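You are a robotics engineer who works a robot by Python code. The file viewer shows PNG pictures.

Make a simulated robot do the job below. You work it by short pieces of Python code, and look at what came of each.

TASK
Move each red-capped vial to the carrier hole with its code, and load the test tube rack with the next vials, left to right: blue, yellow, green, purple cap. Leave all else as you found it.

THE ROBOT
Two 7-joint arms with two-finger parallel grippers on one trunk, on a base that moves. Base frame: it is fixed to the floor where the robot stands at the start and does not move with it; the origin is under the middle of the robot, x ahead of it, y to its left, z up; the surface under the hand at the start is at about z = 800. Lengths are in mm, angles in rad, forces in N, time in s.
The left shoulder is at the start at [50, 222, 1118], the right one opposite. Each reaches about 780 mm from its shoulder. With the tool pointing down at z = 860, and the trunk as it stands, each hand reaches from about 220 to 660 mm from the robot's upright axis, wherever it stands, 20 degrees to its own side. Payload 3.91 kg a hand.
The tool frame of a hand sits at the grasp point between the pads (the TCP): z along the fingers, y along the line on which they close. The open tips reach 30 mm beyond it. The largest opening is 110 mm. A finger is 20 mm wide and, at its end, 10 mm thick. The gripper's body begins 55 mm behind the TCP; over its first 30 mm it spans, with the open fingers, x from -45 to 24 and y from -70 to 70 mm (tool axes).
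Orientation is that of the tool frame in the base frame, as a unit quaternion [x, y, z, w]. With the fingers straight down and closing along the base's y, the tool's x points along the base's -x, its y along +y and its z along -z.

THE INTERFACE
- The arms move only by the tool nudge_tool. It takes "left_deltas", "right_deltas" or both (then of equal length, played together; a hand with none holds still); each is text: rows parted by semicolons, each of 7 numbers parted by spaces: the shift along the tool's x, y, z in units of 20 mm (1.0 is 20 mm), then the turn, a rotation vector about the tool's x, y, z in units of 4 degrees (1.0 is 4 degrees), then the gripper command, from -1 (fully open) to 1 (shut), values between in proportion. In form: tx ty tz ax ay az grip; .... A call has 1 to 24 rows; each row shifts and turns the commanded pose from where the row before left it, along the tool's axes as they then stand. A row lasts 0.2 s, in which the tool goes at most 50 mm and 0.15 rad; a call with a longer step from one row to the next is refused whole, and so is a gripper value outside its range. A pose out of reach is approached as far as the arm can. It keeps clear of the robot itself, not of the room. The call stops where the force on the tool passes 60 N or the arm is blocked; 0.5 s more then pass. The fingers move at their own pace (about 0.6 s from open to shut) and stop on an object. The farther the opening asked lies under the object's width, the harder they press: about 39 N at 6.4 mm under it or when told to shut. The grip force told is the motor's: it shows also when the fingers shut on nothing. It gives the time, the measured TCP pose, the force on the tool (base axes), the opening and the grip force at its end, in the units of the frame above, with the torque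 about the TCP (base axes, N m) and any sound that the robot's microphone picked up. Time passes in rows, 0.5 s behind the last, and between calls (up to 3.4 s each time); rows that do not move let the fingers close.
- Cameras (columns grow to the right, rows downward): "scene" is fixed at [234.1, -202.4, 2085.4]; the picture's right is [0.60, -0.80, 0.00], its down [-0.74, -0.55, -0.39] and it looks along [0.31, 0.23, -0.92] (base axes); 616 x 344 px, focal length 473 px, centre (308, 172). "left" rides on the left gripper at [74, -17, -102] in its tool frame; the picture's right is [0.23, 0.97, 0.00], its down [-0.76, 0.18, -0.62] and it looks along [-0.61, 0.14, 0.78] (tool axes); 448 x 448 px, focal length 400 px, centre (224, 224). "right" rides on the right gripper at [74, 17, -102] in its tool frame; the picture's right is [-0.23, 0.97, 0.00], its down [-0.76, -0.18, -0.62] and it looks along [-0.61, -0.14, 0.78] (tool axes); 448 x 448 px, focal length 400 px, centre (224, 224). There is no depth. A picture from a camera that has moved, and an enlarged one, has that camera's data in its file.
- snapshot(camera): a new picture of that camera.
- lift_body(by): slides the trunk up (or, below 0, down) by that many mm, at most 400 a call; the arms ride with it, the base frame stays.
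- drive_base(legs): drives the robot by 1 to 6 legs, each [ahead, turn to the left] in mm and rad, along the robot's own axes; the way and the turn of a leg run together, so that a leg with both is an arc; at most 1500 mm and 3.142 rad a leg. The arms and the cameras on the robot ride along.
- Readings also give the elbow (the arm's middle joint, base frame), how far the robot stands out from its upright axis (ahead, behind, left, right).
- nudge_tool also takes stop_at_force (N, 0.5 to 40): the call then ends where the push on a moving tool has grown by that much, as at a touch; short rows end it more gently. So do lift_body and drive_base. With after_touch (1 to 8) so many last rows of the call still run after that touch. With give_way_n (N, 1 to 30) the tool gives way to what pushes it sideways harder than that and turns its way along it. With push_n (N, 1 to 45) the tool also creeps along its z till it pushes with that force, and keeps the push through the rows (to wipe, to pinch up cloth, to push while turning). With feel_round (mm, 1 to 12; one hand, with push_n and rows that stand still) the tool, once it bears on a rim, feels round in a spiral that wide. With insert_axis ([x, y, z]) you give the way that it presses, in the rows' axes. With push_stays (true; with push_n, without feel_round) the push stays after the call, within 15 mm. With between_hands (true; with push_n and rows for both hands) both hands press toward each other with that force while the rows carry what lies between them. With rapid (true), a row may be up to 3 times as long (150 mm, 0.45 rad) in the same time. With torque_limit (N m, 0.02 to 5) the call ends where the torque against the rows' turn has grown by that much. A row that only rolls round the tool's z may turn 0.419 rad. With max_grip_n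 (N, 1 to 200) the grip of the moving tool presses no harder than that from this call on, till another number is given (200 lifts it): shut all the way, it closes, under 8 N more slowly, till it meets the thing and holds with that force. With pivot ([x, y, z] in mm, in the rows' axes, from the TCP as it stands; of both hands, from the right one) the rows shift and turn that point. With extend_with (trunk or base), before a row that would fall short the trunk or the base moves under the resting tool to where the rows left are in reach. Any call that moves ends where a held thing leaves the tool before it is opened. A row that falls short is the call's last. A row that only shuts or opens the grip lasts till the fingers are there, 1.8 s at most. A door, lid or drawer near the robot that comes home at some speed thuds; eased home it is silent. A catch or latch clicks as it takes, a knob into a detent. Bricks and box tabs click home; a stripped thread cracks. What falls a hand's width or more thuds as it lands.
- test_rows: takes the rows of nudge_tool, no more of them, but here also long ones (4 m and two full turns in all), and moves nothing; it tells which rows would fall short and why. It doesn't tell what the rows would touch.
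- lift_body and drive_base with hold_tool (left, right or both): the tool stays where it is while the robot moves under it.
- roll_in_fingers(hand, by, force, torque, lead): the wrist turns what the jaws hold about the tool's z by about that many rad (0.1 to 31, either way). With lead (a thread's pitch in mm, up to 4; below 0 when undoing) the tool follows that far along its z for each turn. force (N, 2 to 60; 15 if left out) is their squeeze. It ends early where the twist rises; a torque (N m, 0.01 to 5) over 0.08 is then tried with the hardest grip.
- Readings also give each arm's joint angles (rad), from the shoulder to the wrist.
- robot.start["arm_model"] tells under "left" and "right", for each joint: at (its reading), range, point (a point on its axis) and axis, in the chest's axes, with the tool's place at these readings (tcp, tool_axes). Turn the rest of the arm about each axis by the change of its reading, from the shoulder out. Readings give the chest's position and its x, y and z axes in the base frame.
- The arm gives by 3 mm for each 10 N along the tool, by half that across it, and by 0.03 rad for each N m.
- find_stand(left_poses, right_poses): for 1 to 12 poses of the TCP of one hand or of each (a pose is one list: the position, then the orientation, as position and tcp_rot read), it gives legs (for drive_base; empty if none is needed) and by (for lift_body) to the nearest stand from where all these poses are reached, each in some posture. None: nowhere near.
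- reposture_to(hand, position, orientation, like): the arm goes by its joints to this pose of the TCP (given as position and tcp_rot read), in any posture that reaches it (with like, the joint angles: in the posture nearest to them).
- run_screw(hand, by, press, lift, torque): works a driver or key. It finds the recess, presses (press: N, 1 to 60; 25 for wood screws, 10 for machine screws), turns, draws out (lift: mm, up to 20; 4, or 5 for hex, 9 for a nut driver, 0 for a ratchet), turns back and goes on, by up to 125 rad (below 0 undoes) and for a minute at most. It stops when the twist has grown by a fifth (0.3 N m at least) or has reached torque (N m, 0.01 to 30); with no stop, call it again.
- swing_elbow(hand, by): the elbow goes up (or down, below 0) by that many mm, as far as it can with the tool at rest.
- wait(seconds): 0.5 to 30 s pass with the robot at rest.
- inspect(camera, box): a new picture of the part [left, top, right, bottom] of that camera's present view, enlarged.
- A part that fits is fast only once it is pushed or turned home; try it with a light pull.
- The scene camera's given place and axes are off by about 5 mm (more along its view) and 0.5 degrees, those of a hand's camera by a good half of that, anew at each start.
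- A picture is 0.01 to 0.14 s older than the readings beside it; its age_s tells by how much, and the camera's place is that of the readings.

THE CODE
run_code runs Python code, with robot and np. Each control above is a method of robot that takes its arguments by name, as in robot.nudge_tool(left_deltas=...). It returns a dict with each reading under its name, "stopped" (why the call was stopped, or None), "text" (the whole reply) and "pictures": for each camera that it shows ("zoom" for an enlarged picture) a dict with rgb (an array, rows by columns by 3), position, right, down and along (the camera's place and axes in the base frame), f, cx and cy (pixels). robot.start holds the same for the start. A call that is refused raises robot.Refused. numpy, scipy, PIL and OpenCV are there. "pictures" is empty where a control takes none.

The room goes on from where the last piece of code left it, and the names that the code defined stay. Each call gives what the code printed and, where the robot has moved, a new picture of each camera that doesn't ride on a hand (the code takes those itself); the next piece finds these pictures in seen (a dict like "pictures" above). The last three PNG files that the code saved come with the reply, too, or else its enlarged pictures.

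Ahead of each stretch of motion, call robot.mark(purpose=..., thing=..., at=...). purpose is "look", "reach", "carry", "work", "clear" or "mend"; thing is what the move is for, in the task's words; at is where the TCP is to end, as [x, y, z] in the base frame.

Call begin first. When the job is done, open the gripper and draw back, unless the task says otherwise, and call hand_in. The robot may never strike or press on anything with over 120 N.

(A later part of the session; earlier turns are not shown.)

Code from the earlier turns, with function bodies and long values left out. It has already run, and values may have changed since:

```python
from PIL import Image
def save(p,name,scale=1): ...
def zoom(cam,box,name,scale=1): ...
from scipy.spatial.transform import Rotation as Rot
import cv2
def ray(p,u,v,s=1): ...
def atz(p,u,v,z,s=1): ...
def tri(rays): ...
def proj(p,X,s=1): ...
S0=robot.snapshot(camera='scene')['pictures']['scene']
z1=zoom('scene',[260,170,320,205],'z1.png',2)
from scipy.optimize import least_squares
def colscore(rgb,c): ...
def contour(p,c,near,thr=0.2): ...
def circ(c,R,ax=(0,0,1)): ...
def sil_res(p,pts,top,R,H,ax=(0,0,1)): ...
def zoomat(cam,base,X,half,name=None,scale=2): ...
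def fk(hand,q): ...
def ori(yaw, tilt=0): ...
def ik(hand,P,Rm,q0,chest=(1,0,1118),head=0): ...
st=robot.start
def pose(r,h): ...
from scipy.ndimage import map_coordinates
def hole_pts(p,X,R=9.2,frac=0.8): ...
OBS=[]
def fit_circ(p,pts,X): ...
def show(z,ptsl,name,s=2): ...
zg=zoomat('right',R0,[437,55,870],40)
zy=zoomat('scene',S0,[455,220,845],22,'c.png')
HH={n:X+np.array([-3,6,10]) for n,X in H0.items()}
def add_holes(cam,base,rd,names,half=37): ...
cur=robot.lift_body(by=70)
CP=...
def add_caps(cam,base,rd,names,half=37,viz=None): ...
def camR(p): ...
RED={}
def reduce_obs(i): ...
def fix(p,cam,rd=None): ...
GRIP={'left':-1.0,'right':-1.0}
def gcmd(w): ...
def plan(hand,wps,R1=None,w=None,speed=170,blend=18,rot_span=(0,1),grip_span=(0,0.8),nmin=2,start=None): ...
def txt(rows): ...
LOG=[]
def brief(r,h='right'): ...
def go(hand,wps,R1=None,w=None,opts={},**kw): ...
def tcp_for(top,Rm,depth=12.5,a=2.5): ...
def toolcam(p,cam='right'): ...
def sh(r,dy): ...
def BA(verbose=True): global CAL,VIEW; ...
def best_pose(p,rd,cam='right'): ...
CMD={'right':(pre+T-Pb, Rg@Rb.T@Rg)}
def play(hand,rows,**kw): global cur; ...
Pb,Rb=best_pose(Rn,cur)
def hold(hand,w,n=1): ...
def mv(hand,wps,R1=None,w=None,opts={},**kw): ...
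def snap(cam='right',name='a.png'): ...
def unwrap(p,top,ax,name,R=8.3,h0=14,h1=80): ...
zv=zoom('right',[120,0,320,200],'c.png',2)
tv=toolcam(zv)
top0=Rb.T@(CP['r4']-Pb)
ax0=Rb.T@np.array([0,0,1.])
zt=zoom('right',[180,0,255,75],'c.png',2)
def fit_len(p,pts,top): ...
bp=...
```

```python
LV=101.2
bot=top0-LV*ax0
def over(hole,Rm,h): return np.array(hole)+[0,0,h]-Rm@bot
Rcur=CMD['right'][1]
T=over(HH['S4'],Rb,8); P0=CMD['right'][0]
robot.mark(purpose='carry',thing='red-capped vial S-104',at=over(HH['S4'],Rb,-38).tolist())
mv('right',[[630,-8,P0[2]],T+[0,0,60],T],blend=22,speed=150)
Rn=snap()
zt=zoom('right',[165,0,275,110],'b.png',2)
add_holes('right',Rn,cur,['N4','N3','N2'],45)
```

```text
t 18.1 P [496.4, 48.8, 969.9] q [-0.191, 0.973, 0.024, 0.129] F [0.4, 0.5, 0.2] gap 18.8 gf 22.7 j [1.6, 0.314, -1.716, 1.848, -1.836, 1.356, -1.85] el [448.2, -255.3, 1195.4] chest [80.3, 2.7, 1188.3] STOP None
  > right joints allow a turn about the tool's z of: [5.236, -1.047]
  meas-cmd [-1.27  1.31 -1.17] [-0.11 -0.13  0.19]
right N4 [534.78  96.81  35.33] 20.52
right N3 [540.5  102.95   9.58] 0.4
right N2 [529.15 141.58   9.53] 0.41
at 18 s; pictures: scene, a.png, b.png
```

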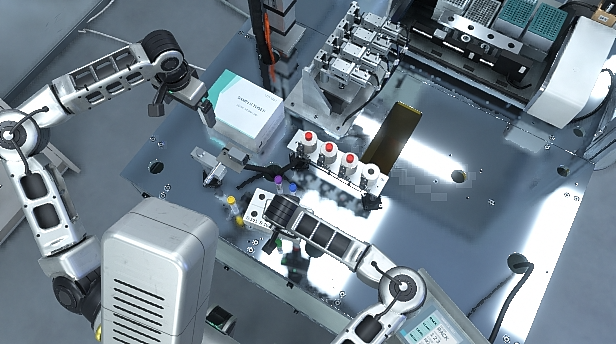

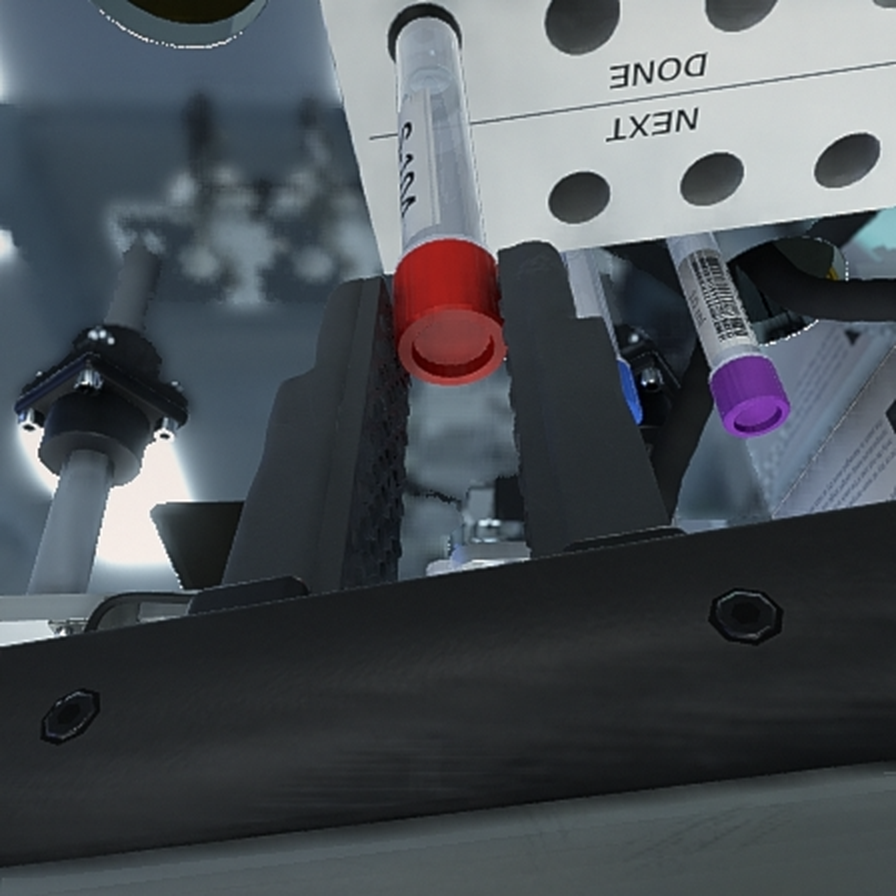

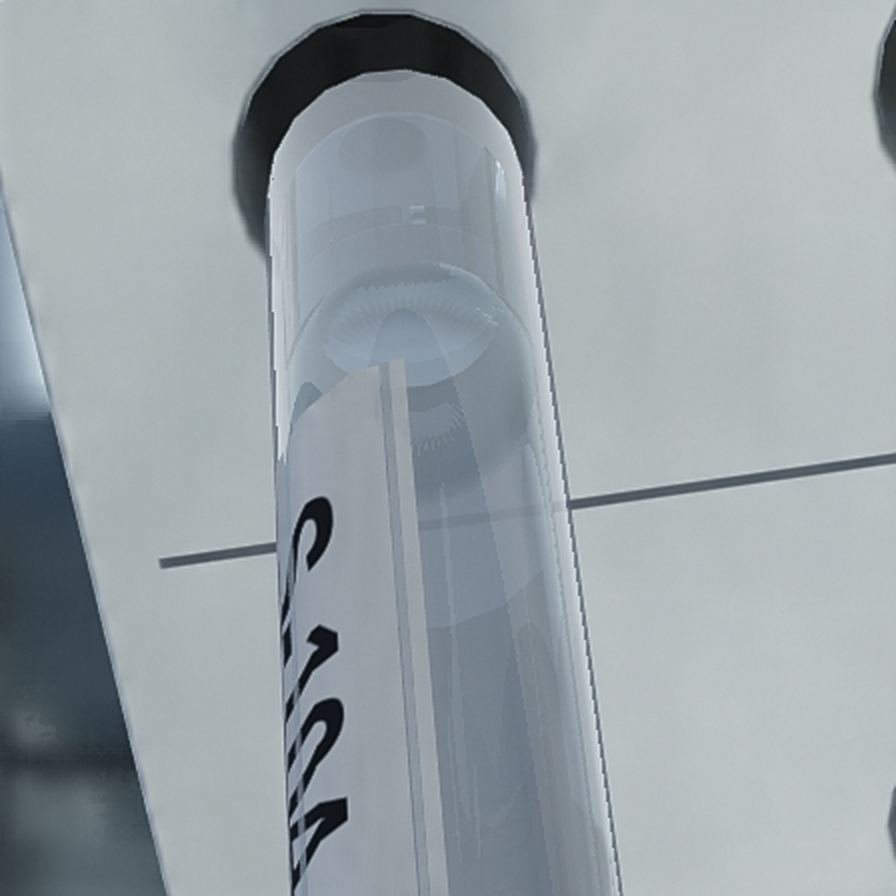

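```python
Rn=snap(name=None)
add_holes('right',Rn,cur,['N1'],45); add_caps('right',Rn,cur,['purple'])
zt=zoom('right',[165,0,275,110],'b.png',2)
f=BA()
Pb,Rb=best_pose(Rn,cur); print('best',Pb,'bottom-hole',Pb+Rb@bot-HH['S4'],'axis',Rb@ax0)
A=fix(zt,'right',cur); B0=Pb+Rb@bot
show(A,[proj(A,circ(HH['S4'],9.5)),proj(A,circ(B0,8.05)),proj(A,circ([B0[0],B0[1],HH['S4'][2]],8.05))],'a.png')
zk=zoomat('scene',S0,[722,-44,958],20,'c.png')
```

```text
right N1 [517.87 180.18   9.52] 0.4
right purple [575.01 162.71  10.18  16.97] 0.075 True
cost 20.2 234
{'scene': array([ 0.89, -3.45, -4.39,  0.91, -4.47, -2.47]), 'right': array([-0.82,  1.5 ,  5.31,  0.33,  0.84,  1.99]), 'left': array([-0.53,  1.38,  0.07, -1.51, -0.57, -1.11])}
sd right [0.38 0.69 0.65 1.69 1.57 1.72] [0.71 0.53 0.75 0.   0.07 0.84 0.79 5.06]
{'S1': [470.2, 165.2, 843.2], 'S2': [481.3, 126.7, 843.2], 'S3': [492.4, 88.3, 843.2], 'S4': [503.5, 49.9, 843.2], 'yellow': [452.7, 224.1, 899.6], 'purple': [575.9, 160.4, 899.6], 'blue': [581.8, 114.6, 899.6], 'green': [437.1, 50.0, 899.6], 'r1': [697.8, 147.5, 985.5], 'r2': [704.2, 85.1, 985.5], 'r3': [710.6, 22.8, 985.5], 'r4': [717.0, -39.7, 985.5]}
best [496.42  47.92 970.21] bottom-hole [-1.37  0.28  7.37] axis [-0. -0.  1.]
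at 18 s; pictures: b.png, a.png, c.png
```

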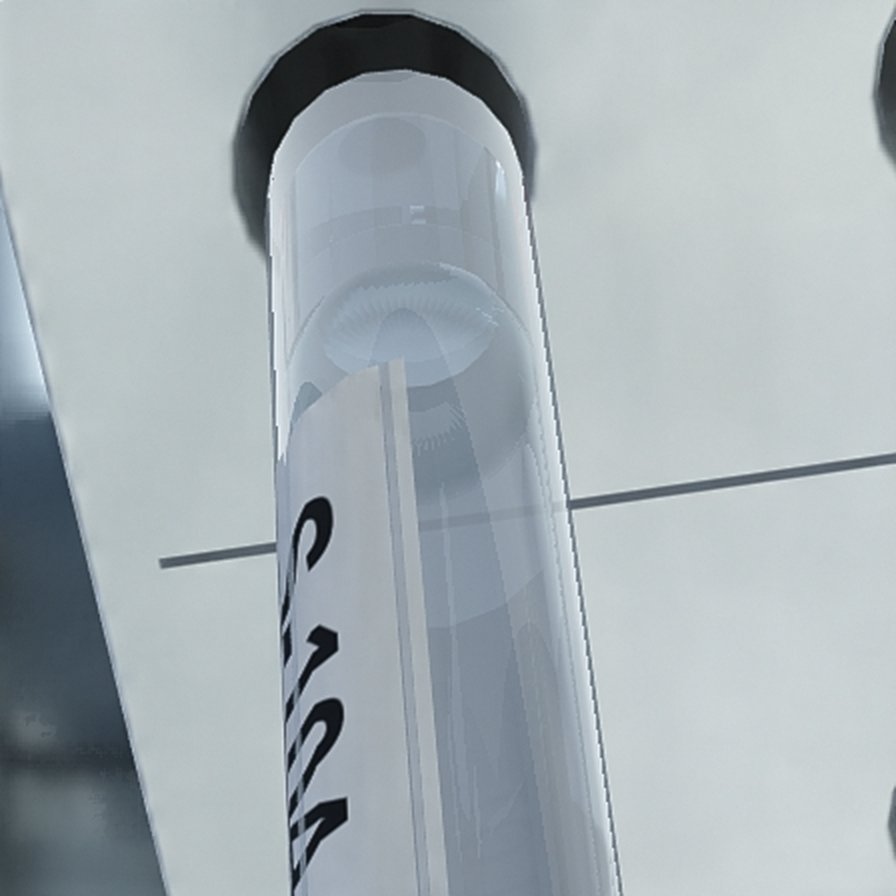

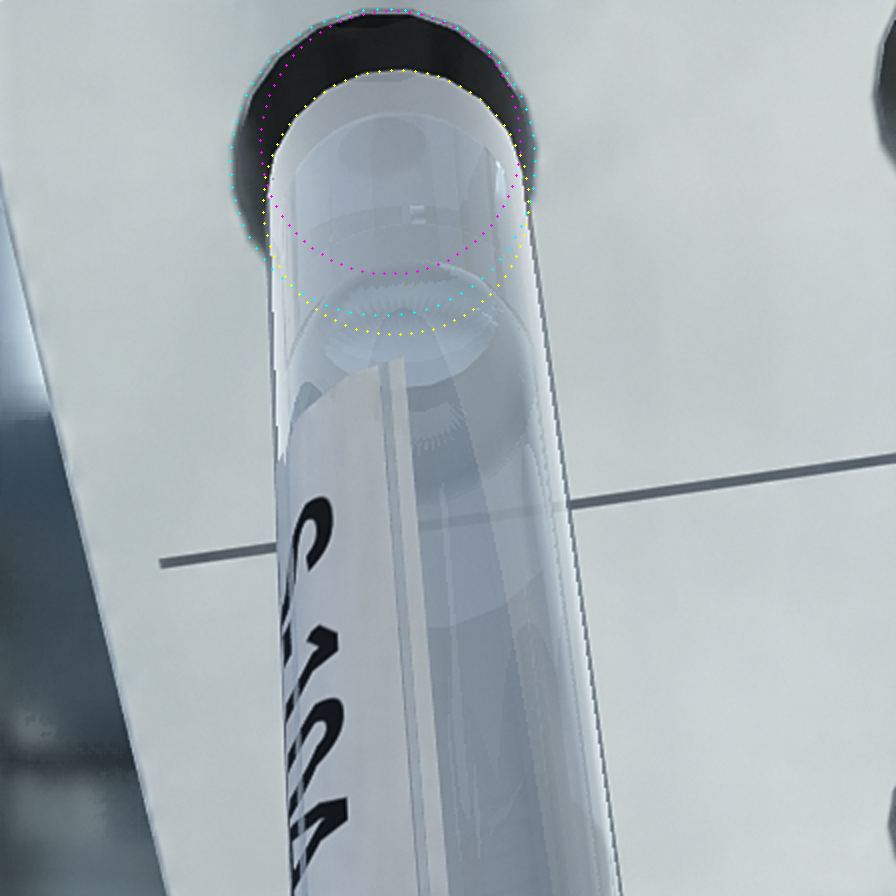

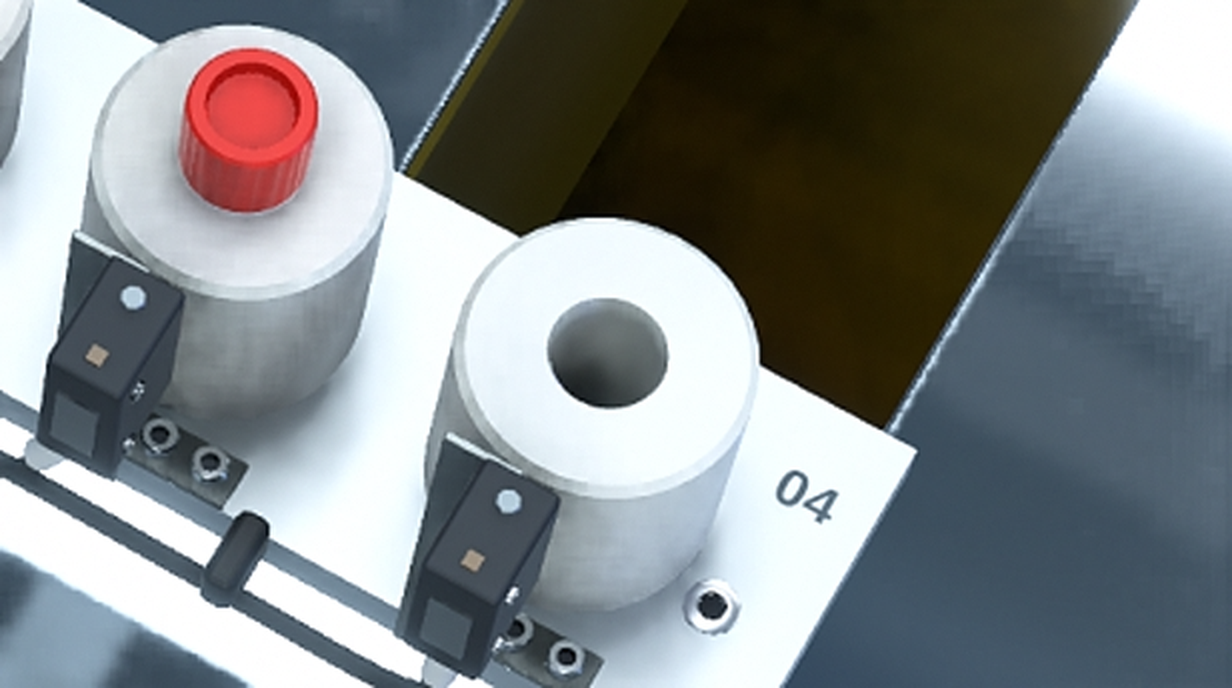

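```python
def rows_world(hand,ds,w=None):
    Rm=CMD[hand][1]; g=GRIP[hand] if w is None else gcmd(w)
    return [np.r_[Rm.T@np.array(d,float)/20,0,0,0,g] for d in ds]
e=Pb+Rb@bot-HH['S4']
ds=[[-e[0]*.6,-e[1]*.6,-2],[-e[0]*.4,-e[1]*.4,-2]]+[[0,0,-2]]*3+[[0,0,-4.5]]*6+[[0,0,-1.6]]*10
play('right',rows_world('right',ds),stop_at_force=4)
Rn=snap(); add_holes('right',Rn,cur,['N3','N2','S3'],45); BA(False)
Pb,Rb=best_pose(Rn,cur); print('best',Pb,'bottom-hole',Pb+Rb@bot-HH['S4'])
```

```text
t 23.1 P [498.8, 48.7, 923.8] q [-0.192, 0.973, 0.025, 0.129] F [-0.2, -0.2, 1.4] gap 18.8 gf 22.8 j [1.517, 0.298, -1.782, 1.81, -1.936, 1.288, -1.836] el [446.4, -251.6, 1169.8] chest [80.3, 2.7, 1188.2] STOP stopped in row 21 (right hand): the force on the tool changed by as much as was asked; the commanded pose now lies on the row's line, as far along as the tool got
  > right joints allow a turn about the tool's z of: [5.585, -1.222]
  > stopped in row 21 (right hand): the force on the tool changed by as much as was asked; the commanded pose now lies on the row's line, as far along as the tool got
  meas-cmd [-0.23  1.5   5.73] [-0.01 -0.11  0.32]
right N3 none
right N2 [529.06 142.89   9.53] 0.44
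right S3 [488.23  89.1    9.59] 0.6
cost 21.9 248
best [498.3   48.42 923.13] bottom-hole [  0.3    0.63 -39.78]
at 23 s; pictures: scene, a.png
```

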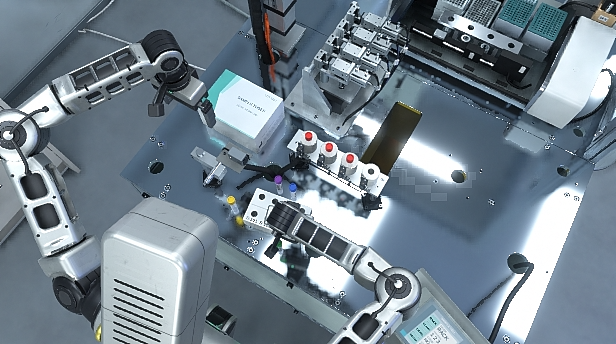

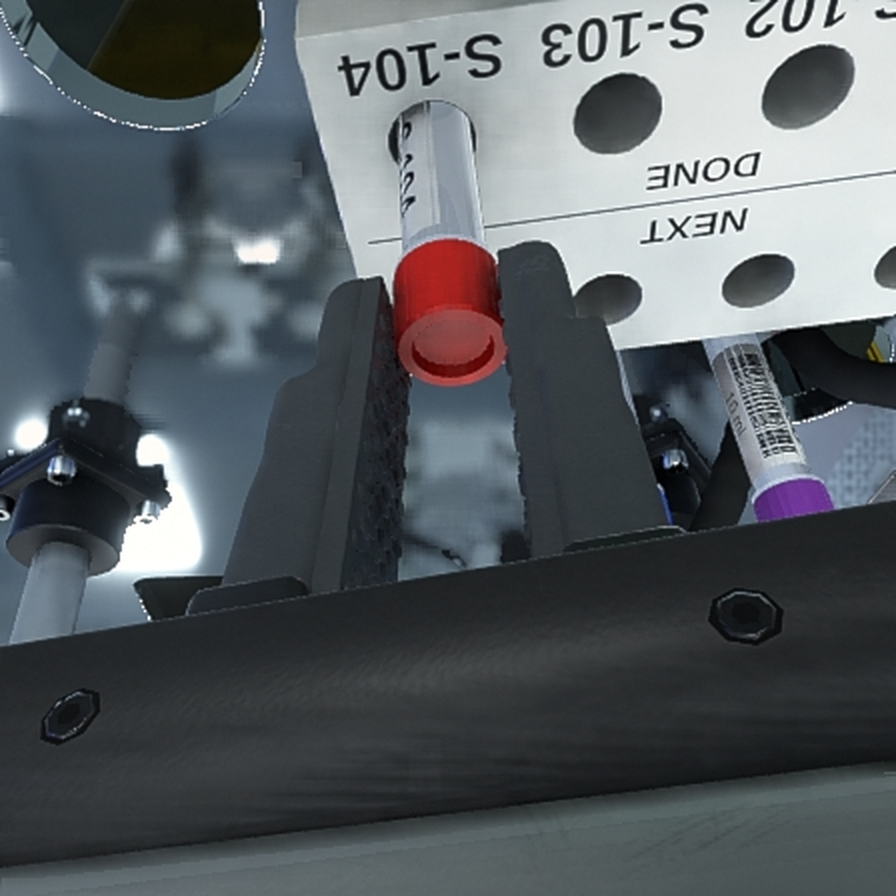

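```python
CMD['right']=(np.array([498.8+0.23,48.7-1.5,923.3]),Rcur)
def play(hand,rows,**kw):
    global cur
    cur=robot.nudge_tool(**{hand+'_deltas':txt(rows)},**kw); GRIP[hand]=float(rows[-1][6]); LOG.append(cur); brief(cur,hand)
    P,Rm=CMD[hand]
    for r in rows: P=P+Rm@(np.array(r[:3])*20); Rm=Rm@Rot.from_rotvec(np.radians(np.array(r[3:6])*4)).as_matrix()
    if cur['stopped']: P=np.r_[P[:2],cur[hand+'_position'][2]] if "row's line" in cur['stopped'] else pose(cur,hand)[0]
    CMD[hand]=(P,Rm)
    print('  meas-cmd',pose(cur,hand)[0]-P,np.degrees(Rot.from_matrix(pose(cur,hand)[1]@Rm.T).as_rotvec()))
    return cur
for k in range(1,5): HH['K%d'%k]=CP['r%d'%k]-[0,0,18.5]
zk=zoomat('scene',S0,[722,-44,958],20); pts=hole_pts(fix(zk,'scene'),HH['K4'],9,0.85); print(fit_circ(fix(zk,'scene'),pts,HH['K4'])); KOBS=[('scene',zk,cur,'sleeve','K4',pts)]
P0=CMD['right'][0]
robot.mark(purpose='clear',thing='red-capped vial S-104',at=P0.tolist())
play('right',hold('right',32))
Rg=ori(22,15); T=tcp_for(CP['r3'],Rg)+[0.4,-0.5,0.9]
robot.mark(purpose='reach',thing='red-capped vial in holder 3',at=T.tolist())
mv('right',[P0+[0,0,55],[620,30,1075],T+[0,0,70],T],Rg,blend=14,speed=125)
Rn=snap()
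```

```text
(array([717.08, -39.53,   9.23]), np.float64(0.1418566382078882))
t 23.6 P [497.7, 48.8, 923.5] q [-0.191, 0.973, 0.024, 0.128] F [-0.4, 0.0, 0.7] gap 31.8 gf 0.1 j [1.517, 0.302, -1.782, 1.81, -1.936, 1.288, -1.838] el [448.0, -252.3, 1168.0] chest [80.4, 2.8, 1188.2] STOP None
  > right joints allow a turn about the tool's z of: [5.585, -1.222]
  meas-cmd [-1.33  1.6   0.2 ] [-0.13 -0.01  0.2 ]
t 28.0 P [704.8, 20.1, 1005.8] q [-0.191, 0.973, 0.024, 0.129] F [0.1, 0.9, -0.1] gap 31.8 gf 0.1 j [1.588, 0.122, -1.613, 0.862, -1.653, 1.316, -2.67] el [453.0, -198.4, 1193.3] chest [80.4, 2.8, 1188.3] STOP None
  > right joints allow a turn about the tool's z of: [5.585, -0.175]
  meas-cmd [-1.29 -0.19  2.13] [-0.11 -0.13  0.19]
at 28 s; pictures: scene, a.png
```

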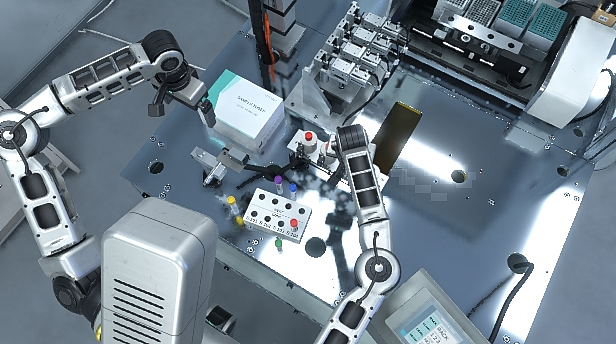

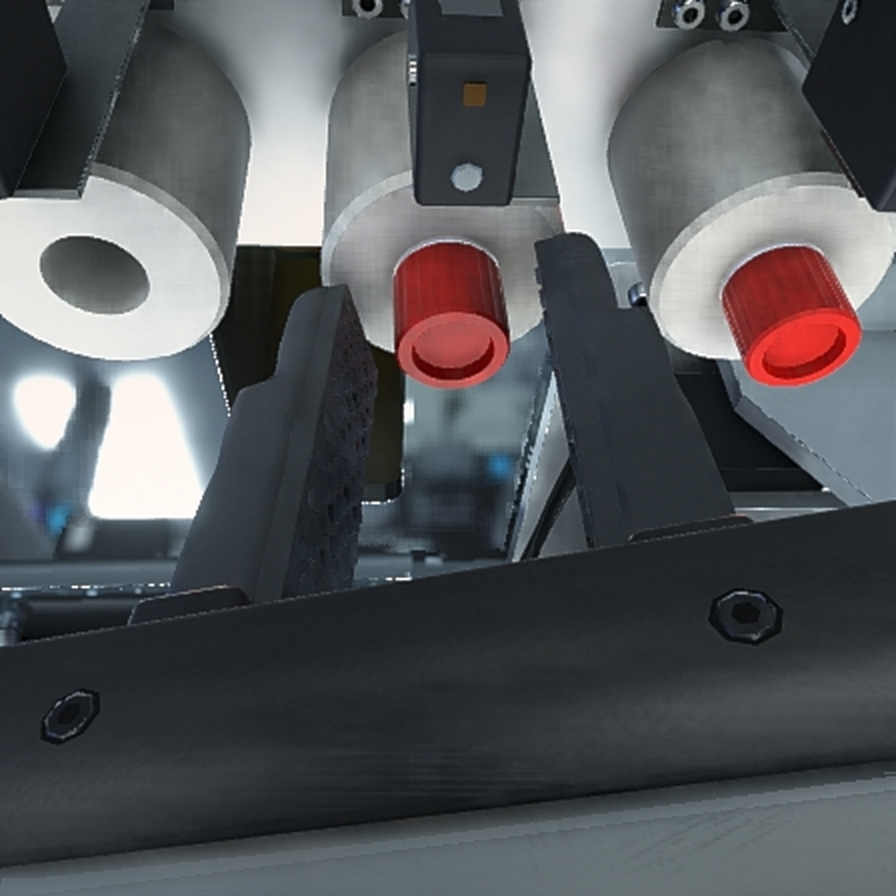

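```python
RS=9.22
OBS+=KOBS
def add_sleeves(cam,base,rd,names,half=45):
    for n in names:
        X=HH[n]; b=fix(base,cam,rd); u,v=proj(b,X)
        if cam!='scene' and not (5<u<443 and 5<v<443): print(n,'out'); continue
        z=zoomat(cam,b,X,half); A=fix(z,cam,rd); pts=hole_pts(A,X,RS,0.85)
        if pts is None or pts.min()<1: print(cam,n,'none'); continue
        x,s=fit_circ(A,pts,X); s*=np.linalg.norm(X-A['position'])/A['f']; print(cam,n,x,round(s,3))
        if s<0.12: OBS.append((cam,z,rd,'sleeve',n,pts))
Rn=snap(name=None); add_caps('right',Rn,cur,['r3','r2']); add_sleeves('right',Rn,cur,['K4']); BA()
Pb,Rb=best_pose(Rn,cur); top0=Rb.T@(CP['r3']-Pb); print('best-cmd',Pb-CMD['right'][0],'cap in tool',top0)
def grip_lift(name,h,speed=80):
    global top0,ax0,bot,Rn,zv
    play('right',hold('right',0),max_grip_n=25)
    assert 16<cur['right_finger_gap']<22
    top0[1]=0; ax0=Rb.T@np.array([0,0,1.]); ax0[1]=0; ax0/=np.linalg.norm(ax0); bot=top0-LV*ax0
    P0=CMD['right'][0]
    robot.mark(purpose='carry',thing=name,at=(P0+[0,0,h]).tolist())
    mv('right',[P0+[0,0,h]],speed=speed)
    Rn=snap(name=None); zv=zoom('right',[120,0,320,200],'c.png',2); tv=toolcam(zv)
    unwrap(tv,top0,ax0,'a.png')
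    show(tv,[proj(tv,circ(top0,10,ax0)),proj(tv,circ(top0-17*ax0,10,ax0)),proj(tv,circ(bot,8.05,ax0))],'c.png',2)
if abs(top0[1])<1.2: grip_lift('red-capped vial from holder 3',125)
```

```text
right r3 [706.33  21.68   9.89  17.05] 0.103 True
right r2 [699.34  84.54  10.09  16.51] 0.071 True
right K4 [717.88 -40.83   9.3 ] 0.024
cost 23.8 270
{'scene': array([ 1.07, -2.97, -4.09,  1.39, -4.5 , -1.65]), 'right': array([-0.81,  1.3 ,  5.22, -0.47,  0.41,  3.01]), 'left': array([-0.5 ,  1.58,  0.19, -1.72, -0.74, -0.72])}
sd right [0.36 0.68 0.65 1.51 1.44 1.53] [0.66 0.47 0.72 0.   0.07 0.81 0.74 0.93]
{'S1': [470.4, 165.3, 843.2], 'S2': [481.5, 126.8, 843.2], 'S3': [492.6, 88.4, 843.2], 'S4': [503.7, 50.0, 843.2], 'yellow': [453.0, 224.2, 899.6], 'purple': [576.1, 160.4, 899.6], 'blue': [582.0, 114.6, 899.6], 'green': [437.2, 50.1, 899.6], 'r1': [697.9, 147.3, 985.8], 'r2': [704.2, 85.0, 985.8], 'r3': [710.5, 22.5, 985.8], 'r4': [716.9, -39.9, 985.8], 'K4': [716.4, -39.9, 968.5]}
best-cmd [-1.56 -0.02  0.52] cap in tool [-1.44 -0.13 19.43]
t 29.1 P [706.0, 20.2, 1005.8] q [-0.192, 0.973, 0.025, 0.129] F [0.2, 0.0, 0.2] gap 19.2 gf 23.1 j [1.587, 0.12, -1.613, 0.857, -1.651, 1.316, -2.674] el [452.4, -197.7, 1190.1] chest [80.4, 2.7, 1188.3] STOP None
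  > right joints allow a turn about the tool's z of: [5.585, -0.175]
  meas-cmd [-0.09 -0.09  2.13] [-0.01 -0.11  0.32]
t 31.6 P [705.9, 22.4, 1128.2] q [-0.192, 0.973, 0.025, 0.129] F [-0.3, -0.3, 0.8] gap 18.7 gf 23.5 j [1.787, 0.047, -1.534, 0.7, -1.564, 1.522, -2.768] el [441.6, -173.3, 1255.0] chest [80.3, 2.7, 1188.3] STOP None
  > right joints allow a turn about the tool's z of: [5.76, -0.175]
  meas-cmd [-0.19  2.11 -0.47] [-0.01 -0.11  0.32]
at 32 s; pictures: scene, a.png, c.png
```

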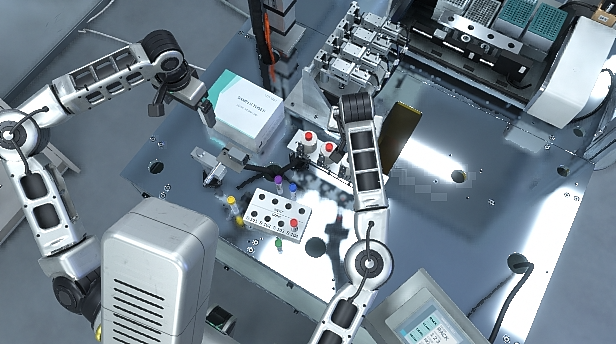

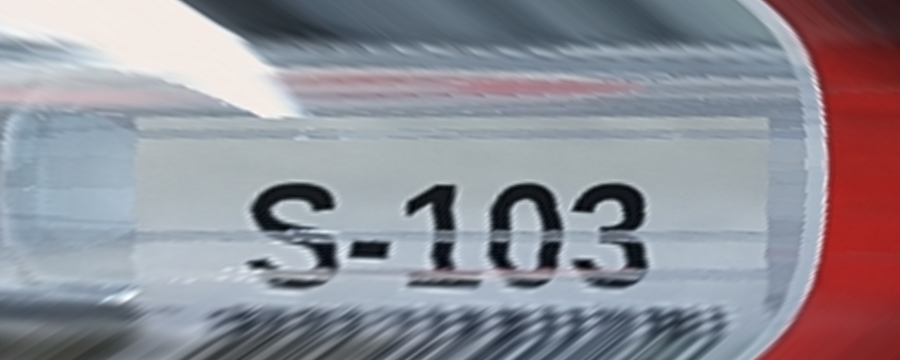

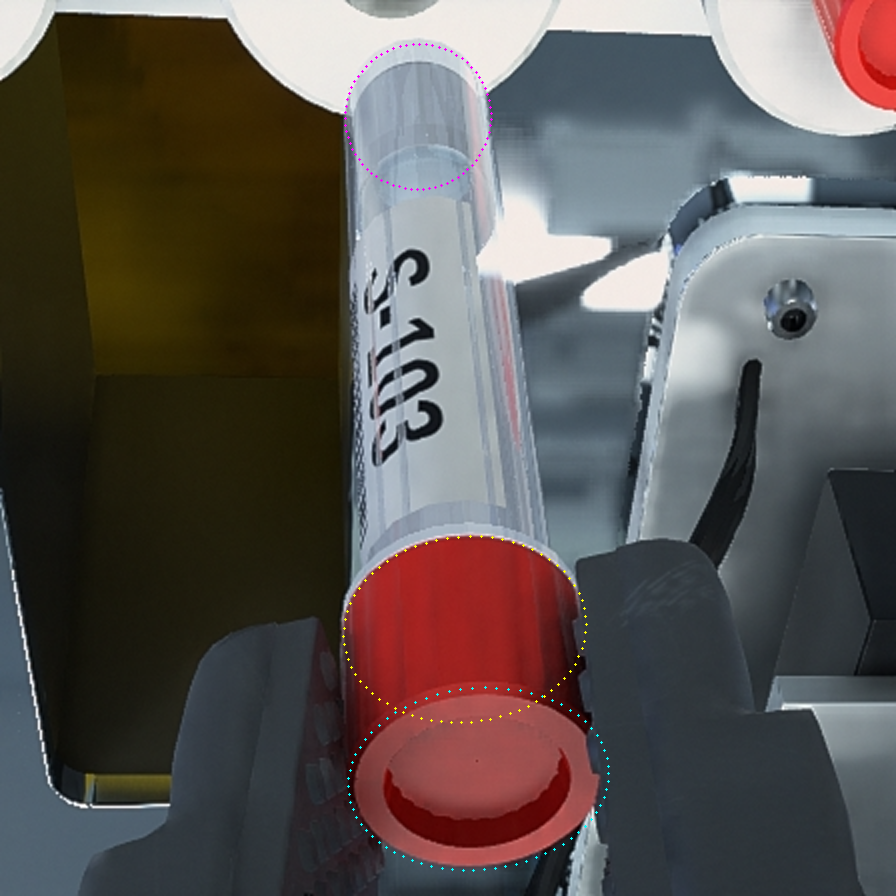

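```python
def fit_bottom(z,bot,ax,rng=1.2):
    t=toolcam(z); g=cv2.GaussianBlur(z['rgb'].astype(np.float32),(0,0),0.8)
    v=t['position']-bot; e1=v-(v@ax)*ax; e1/=np.linalg.norm(e1); e2=np.cross(ax,e1)
    th=np.radians(np.linspace(-85,85,69)); N=np.outer(np.cos(th),e1)+np.outer(np.sin(th),e2); best=None
    for a_ in np.arange(-rng,rng+.01,0.05):
        for b_ in np.arange(-rng,rng+.01,0.05):
            c=bot+a_*e1+b_*e2; u1=proj(t,c+7.9*N)-.5; u2=proj(t,c+8.2*N)-.5
            d=np.abs(map_coordinates(g[...,0],[u1[:,1],u1[:,0]],order=1,mode='nearest')-map_coordinates(g[...,0],[u2[:,1],u2[:,0]],order=1,mode='nearest'))
            s=np.sqrt(d).mean()
            if best is None or s>best[0]: best=(s,a_,b_,c)
    print('bottom fit',np.round(best[:3],2)); return best[3]
def check_over(hole,holes=(),caps=(),sleeves=(),fitb=True):
    global Rn,Pb,Rb,bot,e
    Rn=snap(name='b.png'); add_holes('right',Rn,cur,holes,45); add_caps('right',Rn,cur,caps); add_sleeves('right',Rn,cur,sleeves); BA(False)
    zt=zoom('right',[165,0,275,110],'a.png',2)
    if fitb: bot=fit_bottom(zt,bot,ax0)
    Pb,Rb=best_pose(Rn,cur); B0=Pb+Rb@bot; e=B0-HH[hole]; print('best-cmd',Pb-CMD['right'][0],'bottom-hole',e)
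    A=fix(zt,'right',cur); show(A,[proj(A,circ(HH[hole],9.5 if hole[0]=='S' else RS)),proj(A,circ(B0,8.05)),proj(A,circ([B0[0],B0[1],HH[hole][2]],8.05))],'a.png')
bot=fit_bottom(zv,bot,ax0)
T=over(HH['S3'],Rb,8)+[1.2,-0.4,0.6]; P0=CMD['right'][0]
robot.mark(purpose='carry',thing='red-capped vial S-103',at=over(HH['S3'],Rb,-40).tolist())
mv('right',[[630,45,P0[2]],T+[0,0,70],T],blend=20,speed=150)
check_over('S3',['N4','N2','N1'])
```

```text
bottom fit [3.56 0.45 0.05]
t 34.9 P [486.2, 86.2, 971.6] q [-0.192, 0.973, 0.025, 0.129] F [0.8, -0.3, 0.3] gap 18.7 gf 23.3 j [1.618, 0.182, -1.726, 1.765, -1.813, 1.354, -1.799] el [451.3, -220.4, 1201.1] chest [80.3, 2.7, 1188.0] STOP None
  > right joints allow a turn about the tool's z of: [5.236, -1.222]
  meas-cmd [-1.94  0.16  0.18] [-0.01 -0.11  0.32]
right N4 none
right N2 [528.72 142.24   9.53] 0.48
right N1 [517.47 180.91   9.53] 0.44
cost 24.5 284
bottom fit [8.86 0.1  0.1 ]
best-cmd [-1.66  0.45  0.19] bottom-hole [-0.48  0.17  8.91]
at 35 s; pictures: scene, b.png, a.png
```

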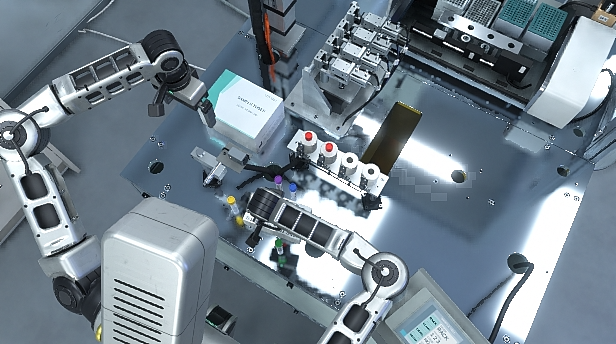

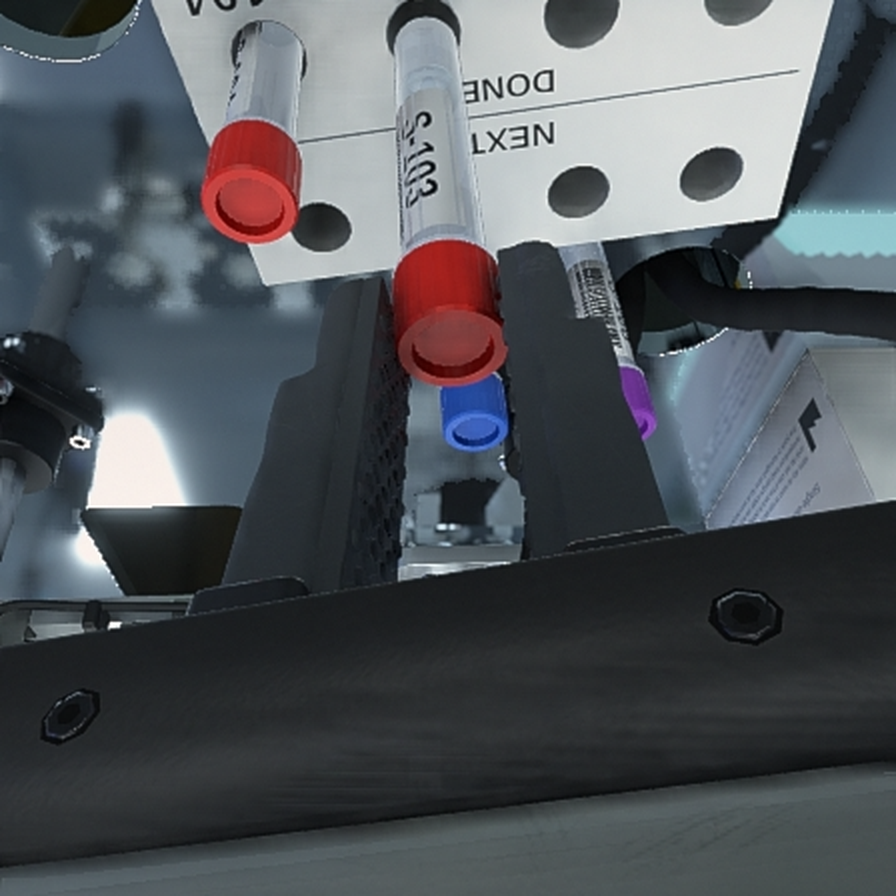

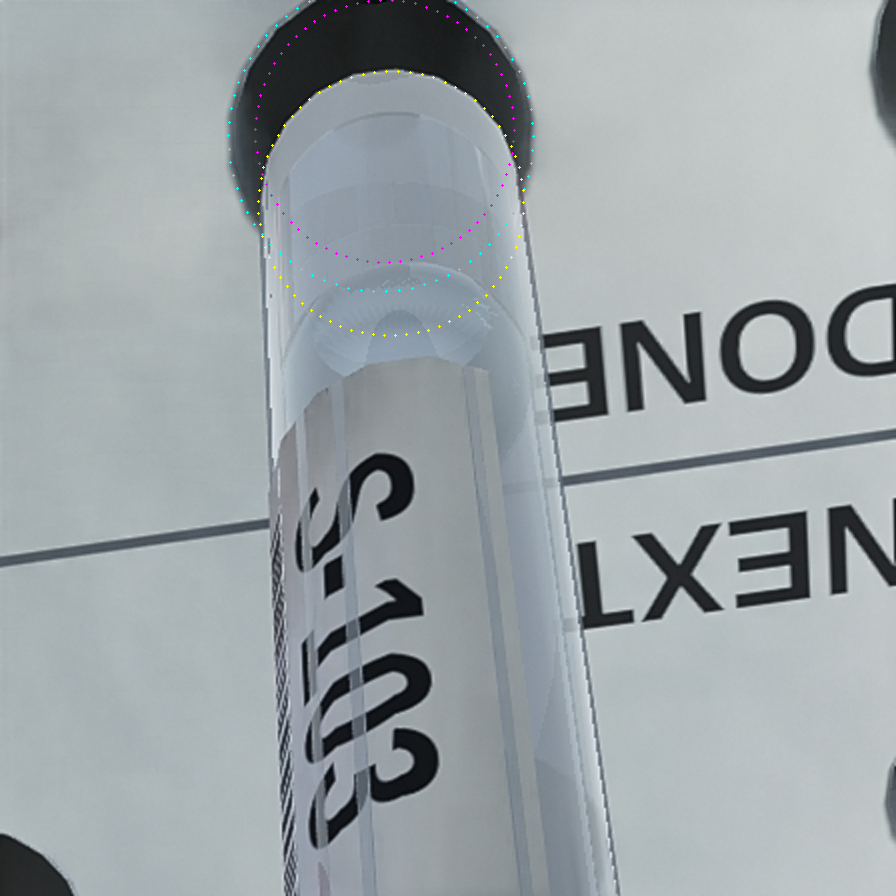

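```python
def insert(e,depth,fast=5.0):
    h=e[2]; n1=5; s1=(h+2)/n1
    ds=[[-e[0]*.6,-e[1]*.6,-s1],[-e[0]*.4,-e[1]*.4,-s1]]+[[0,0,-s1]]*3
    mid=depth-2-4; n2=int(min(11,np.ceil(mid/fast))); ds+=[[0,0,-mid/n2]]*n2+[[0,0,-1.5]]*7
    return play('right',rows_world('right',ds),stop_at_force=4)
insert(e,39.8)
Rn=snap(); Pb,Rb=best_pose(Rn,cur); print('best-cmd',Pb-CMD['right'][0],'bottom-hole',Pb+Rb@bot-HH['S3'])
```

```text
t 38.7 P [487.2, 87.2, 923.8] q [-0.192, 0.973, 0.024, 0.129] F [-0.2, 0.5, 0.8] gap 18.7 gf 23.0 j [1.534, 0.164, -1.799, 1.726, -1.909, 1.283, -1.785] el [449.4, -209.4, 1173.2] chest [80.3, 2.7, 1188.0] STOP stopped in row 17 (right hand): the force on the tool changed by as much as was asked; the commanded pose now lies on the row's line, as far along as the tool got
  > right joints allow a turn about the tool's z of: [5.411, -1.222]
  > stopped in row 17 (right hand): the force on the tool changed by as much as was asked; the commanded pose now lies on the row's line, as far along as the tool got
  meas-cmd [-1.42  1.33  0.  ] [-0.12 -0.13  0.3 ]
best-cmd [-1.15  1.92 -0.44] bottom-hole [  0.76   1.37 -39.32]
at 39 s; pictures: scene, a.png
```

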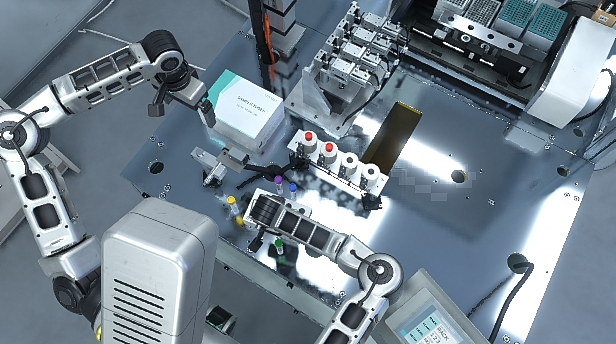

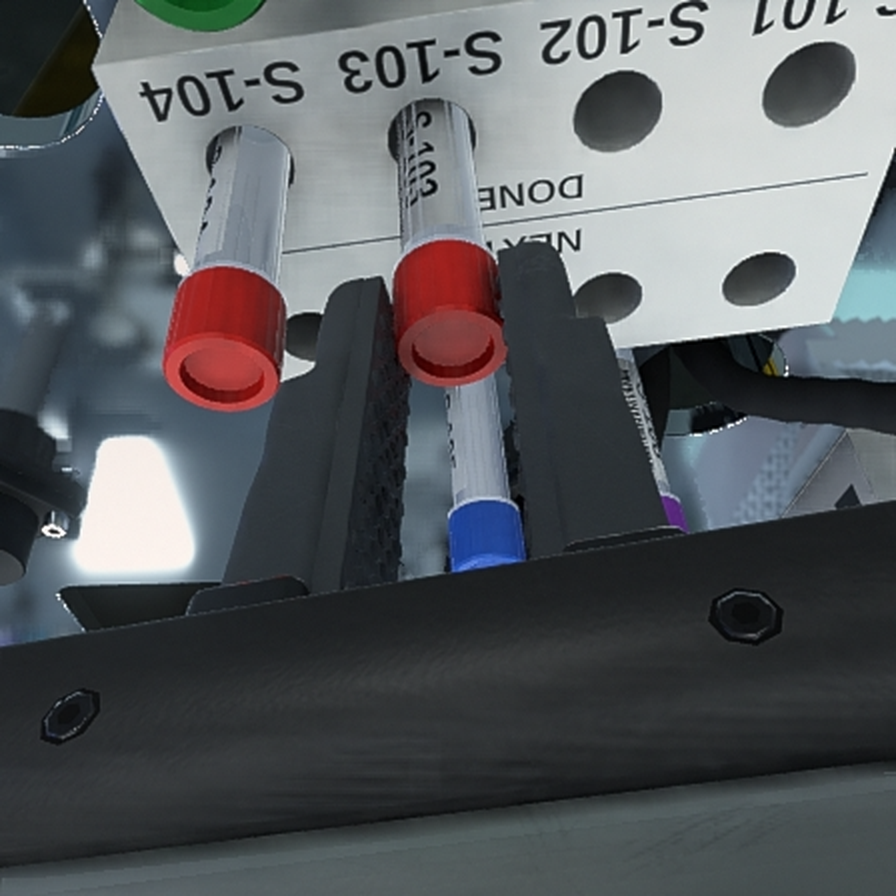

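```python
P0=CMD['right'][0]
robot.mark(purpose='clear',thing='red-capped vial S-103',at=P0.tolist())
play('right',hold('right',28))
Rg=ori(22,18); T=tcp_for(CP['r2'],Rg,a=3)+[1.0,0,-0.2]
robot.mark(purpose='reach',thing='red-capped vial in holder 2',at=T.tolist())
mv('right',[P0+[0,0,55],[612,84,1075],T+[0,0,70],T],Rg,32,blend=14,speed=125,rot_span=(0.15,0.8),grip_span=(0.15,0.3))
Rn=snap(name='b.png'); add_caps('right',Rn,cur,['r2','r1']); add_sleeves('right',Rn,cur,['K3']); BA(False)
Pb,Rb=best_pose(Rn,cur); top0=Rb.T@(CP['r2']-Pb); print('best-cmd',Pb-CMD['right'][0],'cap in tool',top0)
if abs(top0[1])<1.2 and 16<top0[2]<20.5: grip_lift('red-capped vial from holder 2',125)
```

```text
t 39.2 P [486.8, 85.4, 921.6] q [-0.192, 0.973, 0.024, 0.129] F [0.5, 0.5, -0.1] gap 28.0 gf 0.0 j [1.534, 0.166, -1.799, 1.731, -1.911, 1.285, -1.782] el [449.4, -209.4, 1173.2] chest [80.3, 2.7, 1188.0] STOP None
  > right joints allow a turn about the tool's z of: [5.411, -1.222]
  meas-cmd [-1.82 -0.47 -2.2 ] [-0.12 -0.13  0.3 ]
t 43.6 P [697.6, 83.3, 1002.7] q [-0.191, 0.969, 0.03, 0.152] F [0.3, -0.3, 1.3] gap 31.0 gf 0.0 j [1.585, -0.049, -1.628, 0.73, -1.667, 1.267, -2.627] el [445.7, -148.7, 1188.5] chest [80.4, 2.7, 1188.0] STOP None
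  > right joints allow a turn about the tool's z of: [5.585, -0.349]
  meas-cmd [-1.61  0.7   0.23] [-0.06  0.16  0.3 ]
right r2 [700.26  84.64  10.03  16.88] 0.082 True
right r1 [693.62 147.96  10.15  16.67] 0.078 True
right K3 [710.15  22.5    9.22] 0.023
cost 26.2 302
best-cmd [-1.38  0.48  0.49] cap in tool [-0.92 -0.68 18.54]
t 44.4 P [697.3, 83.5, 1002.6] q [-0.191, 0.969, 0.029, 0.153] F [-0.7, -0.1, -0.6] gap 19.0 gf 23.0 j [1.587, -0.051, -1.63, 0.731, -1.669, 1.267, -2.625] el [445.7, -148.7, 1188.5] chest [80.4, 2.7, 1188.0] STOP None
  > right joints allow a turn about the tool's z of: [5.585, -0.349]
  meas-cmd [-1.91  0.9   0.13] [-0.15  0.03  0.28]
t 47.0 P [695.0, 84.4, 1127.1] q [-0.19, 0.969, 0.031, 0.152] F [-0.1, -0.4, -0.4] gap 19.0 gf 22.4 j [1.791, -0.117, -1.541, 0.574, -1.578, 1.468, -2.73] el [432.9, -128.0, 1252.8] chest [80.3, 2.8, 1188.0] STOP None
  > right joints allow a turn about the tool's z of: [5.76, -0.175]
  meas-cmd [-4.21  1.8  -0.37] [0.07 0.18 0.21]
at 47 s; pictures: scene, b.png, a.png, c.png
```

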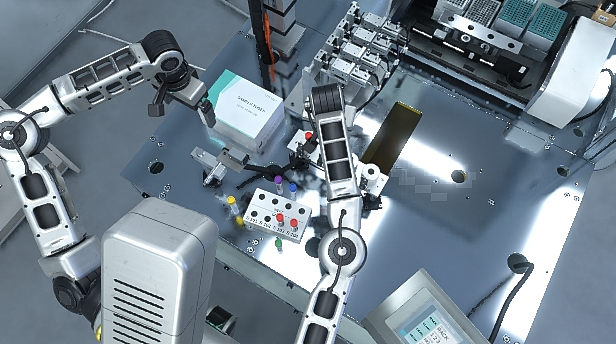

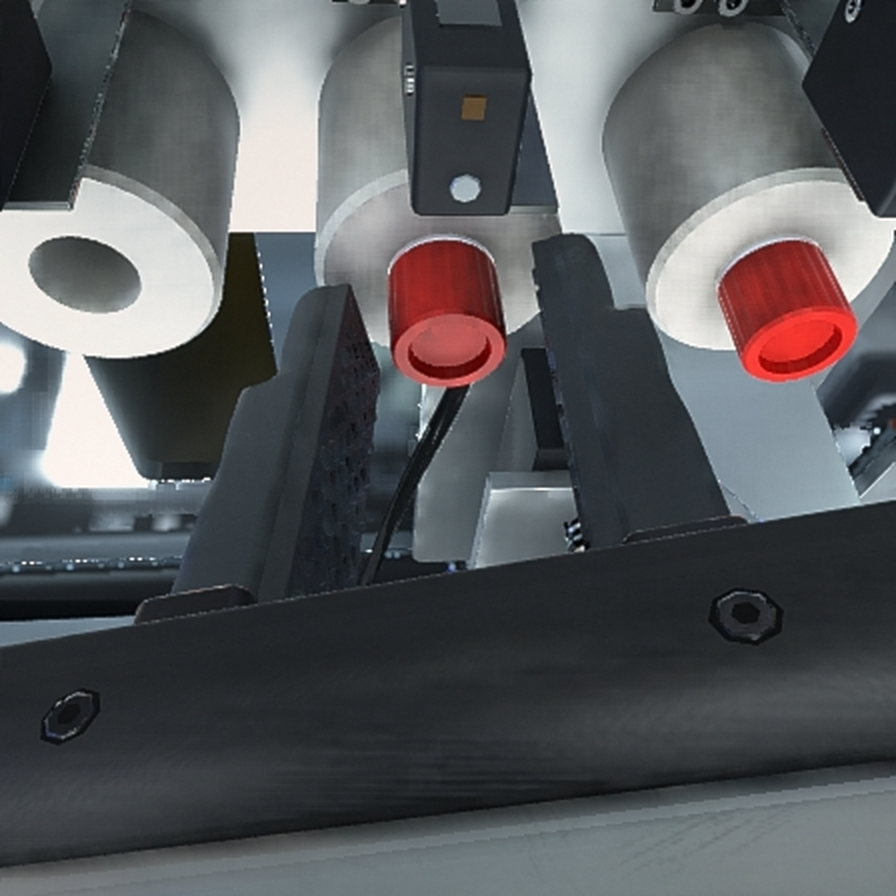

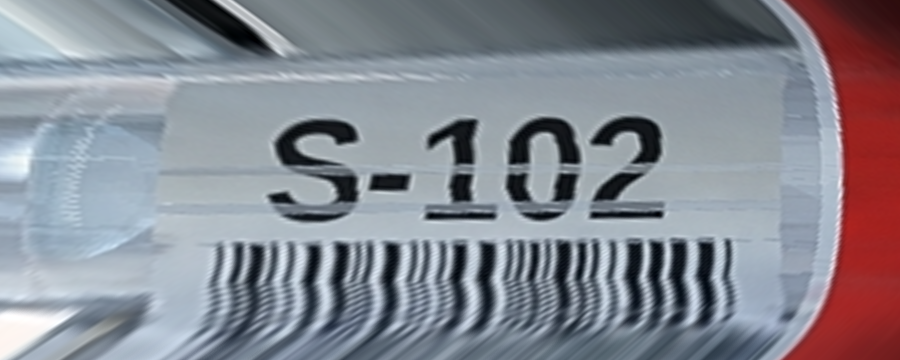

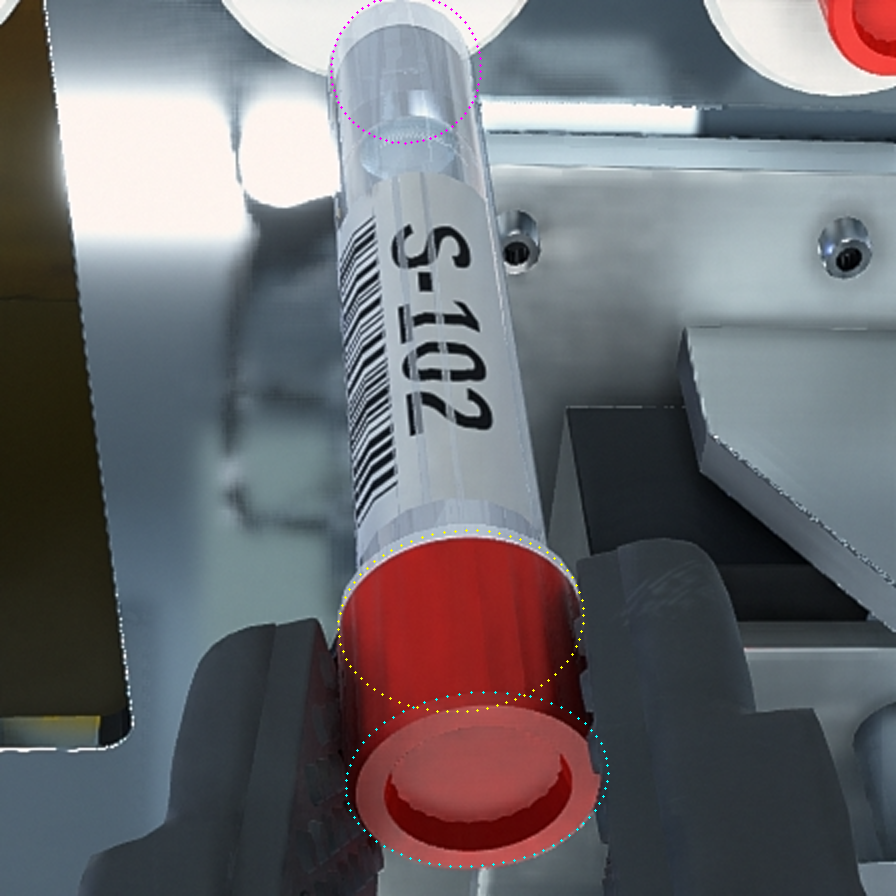

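```python
bot=fit_bottom(zv,bot,ax0)
T=over(HH['S2'],Rb,7)+[1.3,-0.6,0.3]; P0=CMD['right'][0]
robot.mark(purpose='carry',thing='red-capped vial S-102',at=over(HH['S2'],Rb,-40).tolist())
mv('right',[[622,97,P0[2]],T+[0,0,72],T],blend=20,speed=150)
check_over('S2',['N4','N1'])
```

```text
bottom fit [ 3.75 -0.7   0.65]
t 50.2 P [473.8, 124.3, 968.2] q [-0.191, 0.969, 0.03, 0.153] F [0.8, -0.8, 0.0] gap 19.0 gf 22.1 j [1.625, 0.058, -1.751, 1.712, -1.857, 1.332, -1.716] el [449.7, -180.9, 1200.2] chest [80.4, 2.8, 1188.0] STOP None
  > right joints allow a turn about the tool's z of: [5.236, -1.222]
  meas-cmd [-2.14  0.51 -0.71] [-0.04  0.05  0.3 ]
right N4 none
right N1 [517.85 180.4    9.58] 0.46
cost 26.2 312
bottom fit [8.78 0.15 0.05]
best-cmd [-2.06  0.6  -0.85] bottom-hole [-0.27 -0.49  6.52]
at 50 s; pictures: scene, b.png, a.png
```

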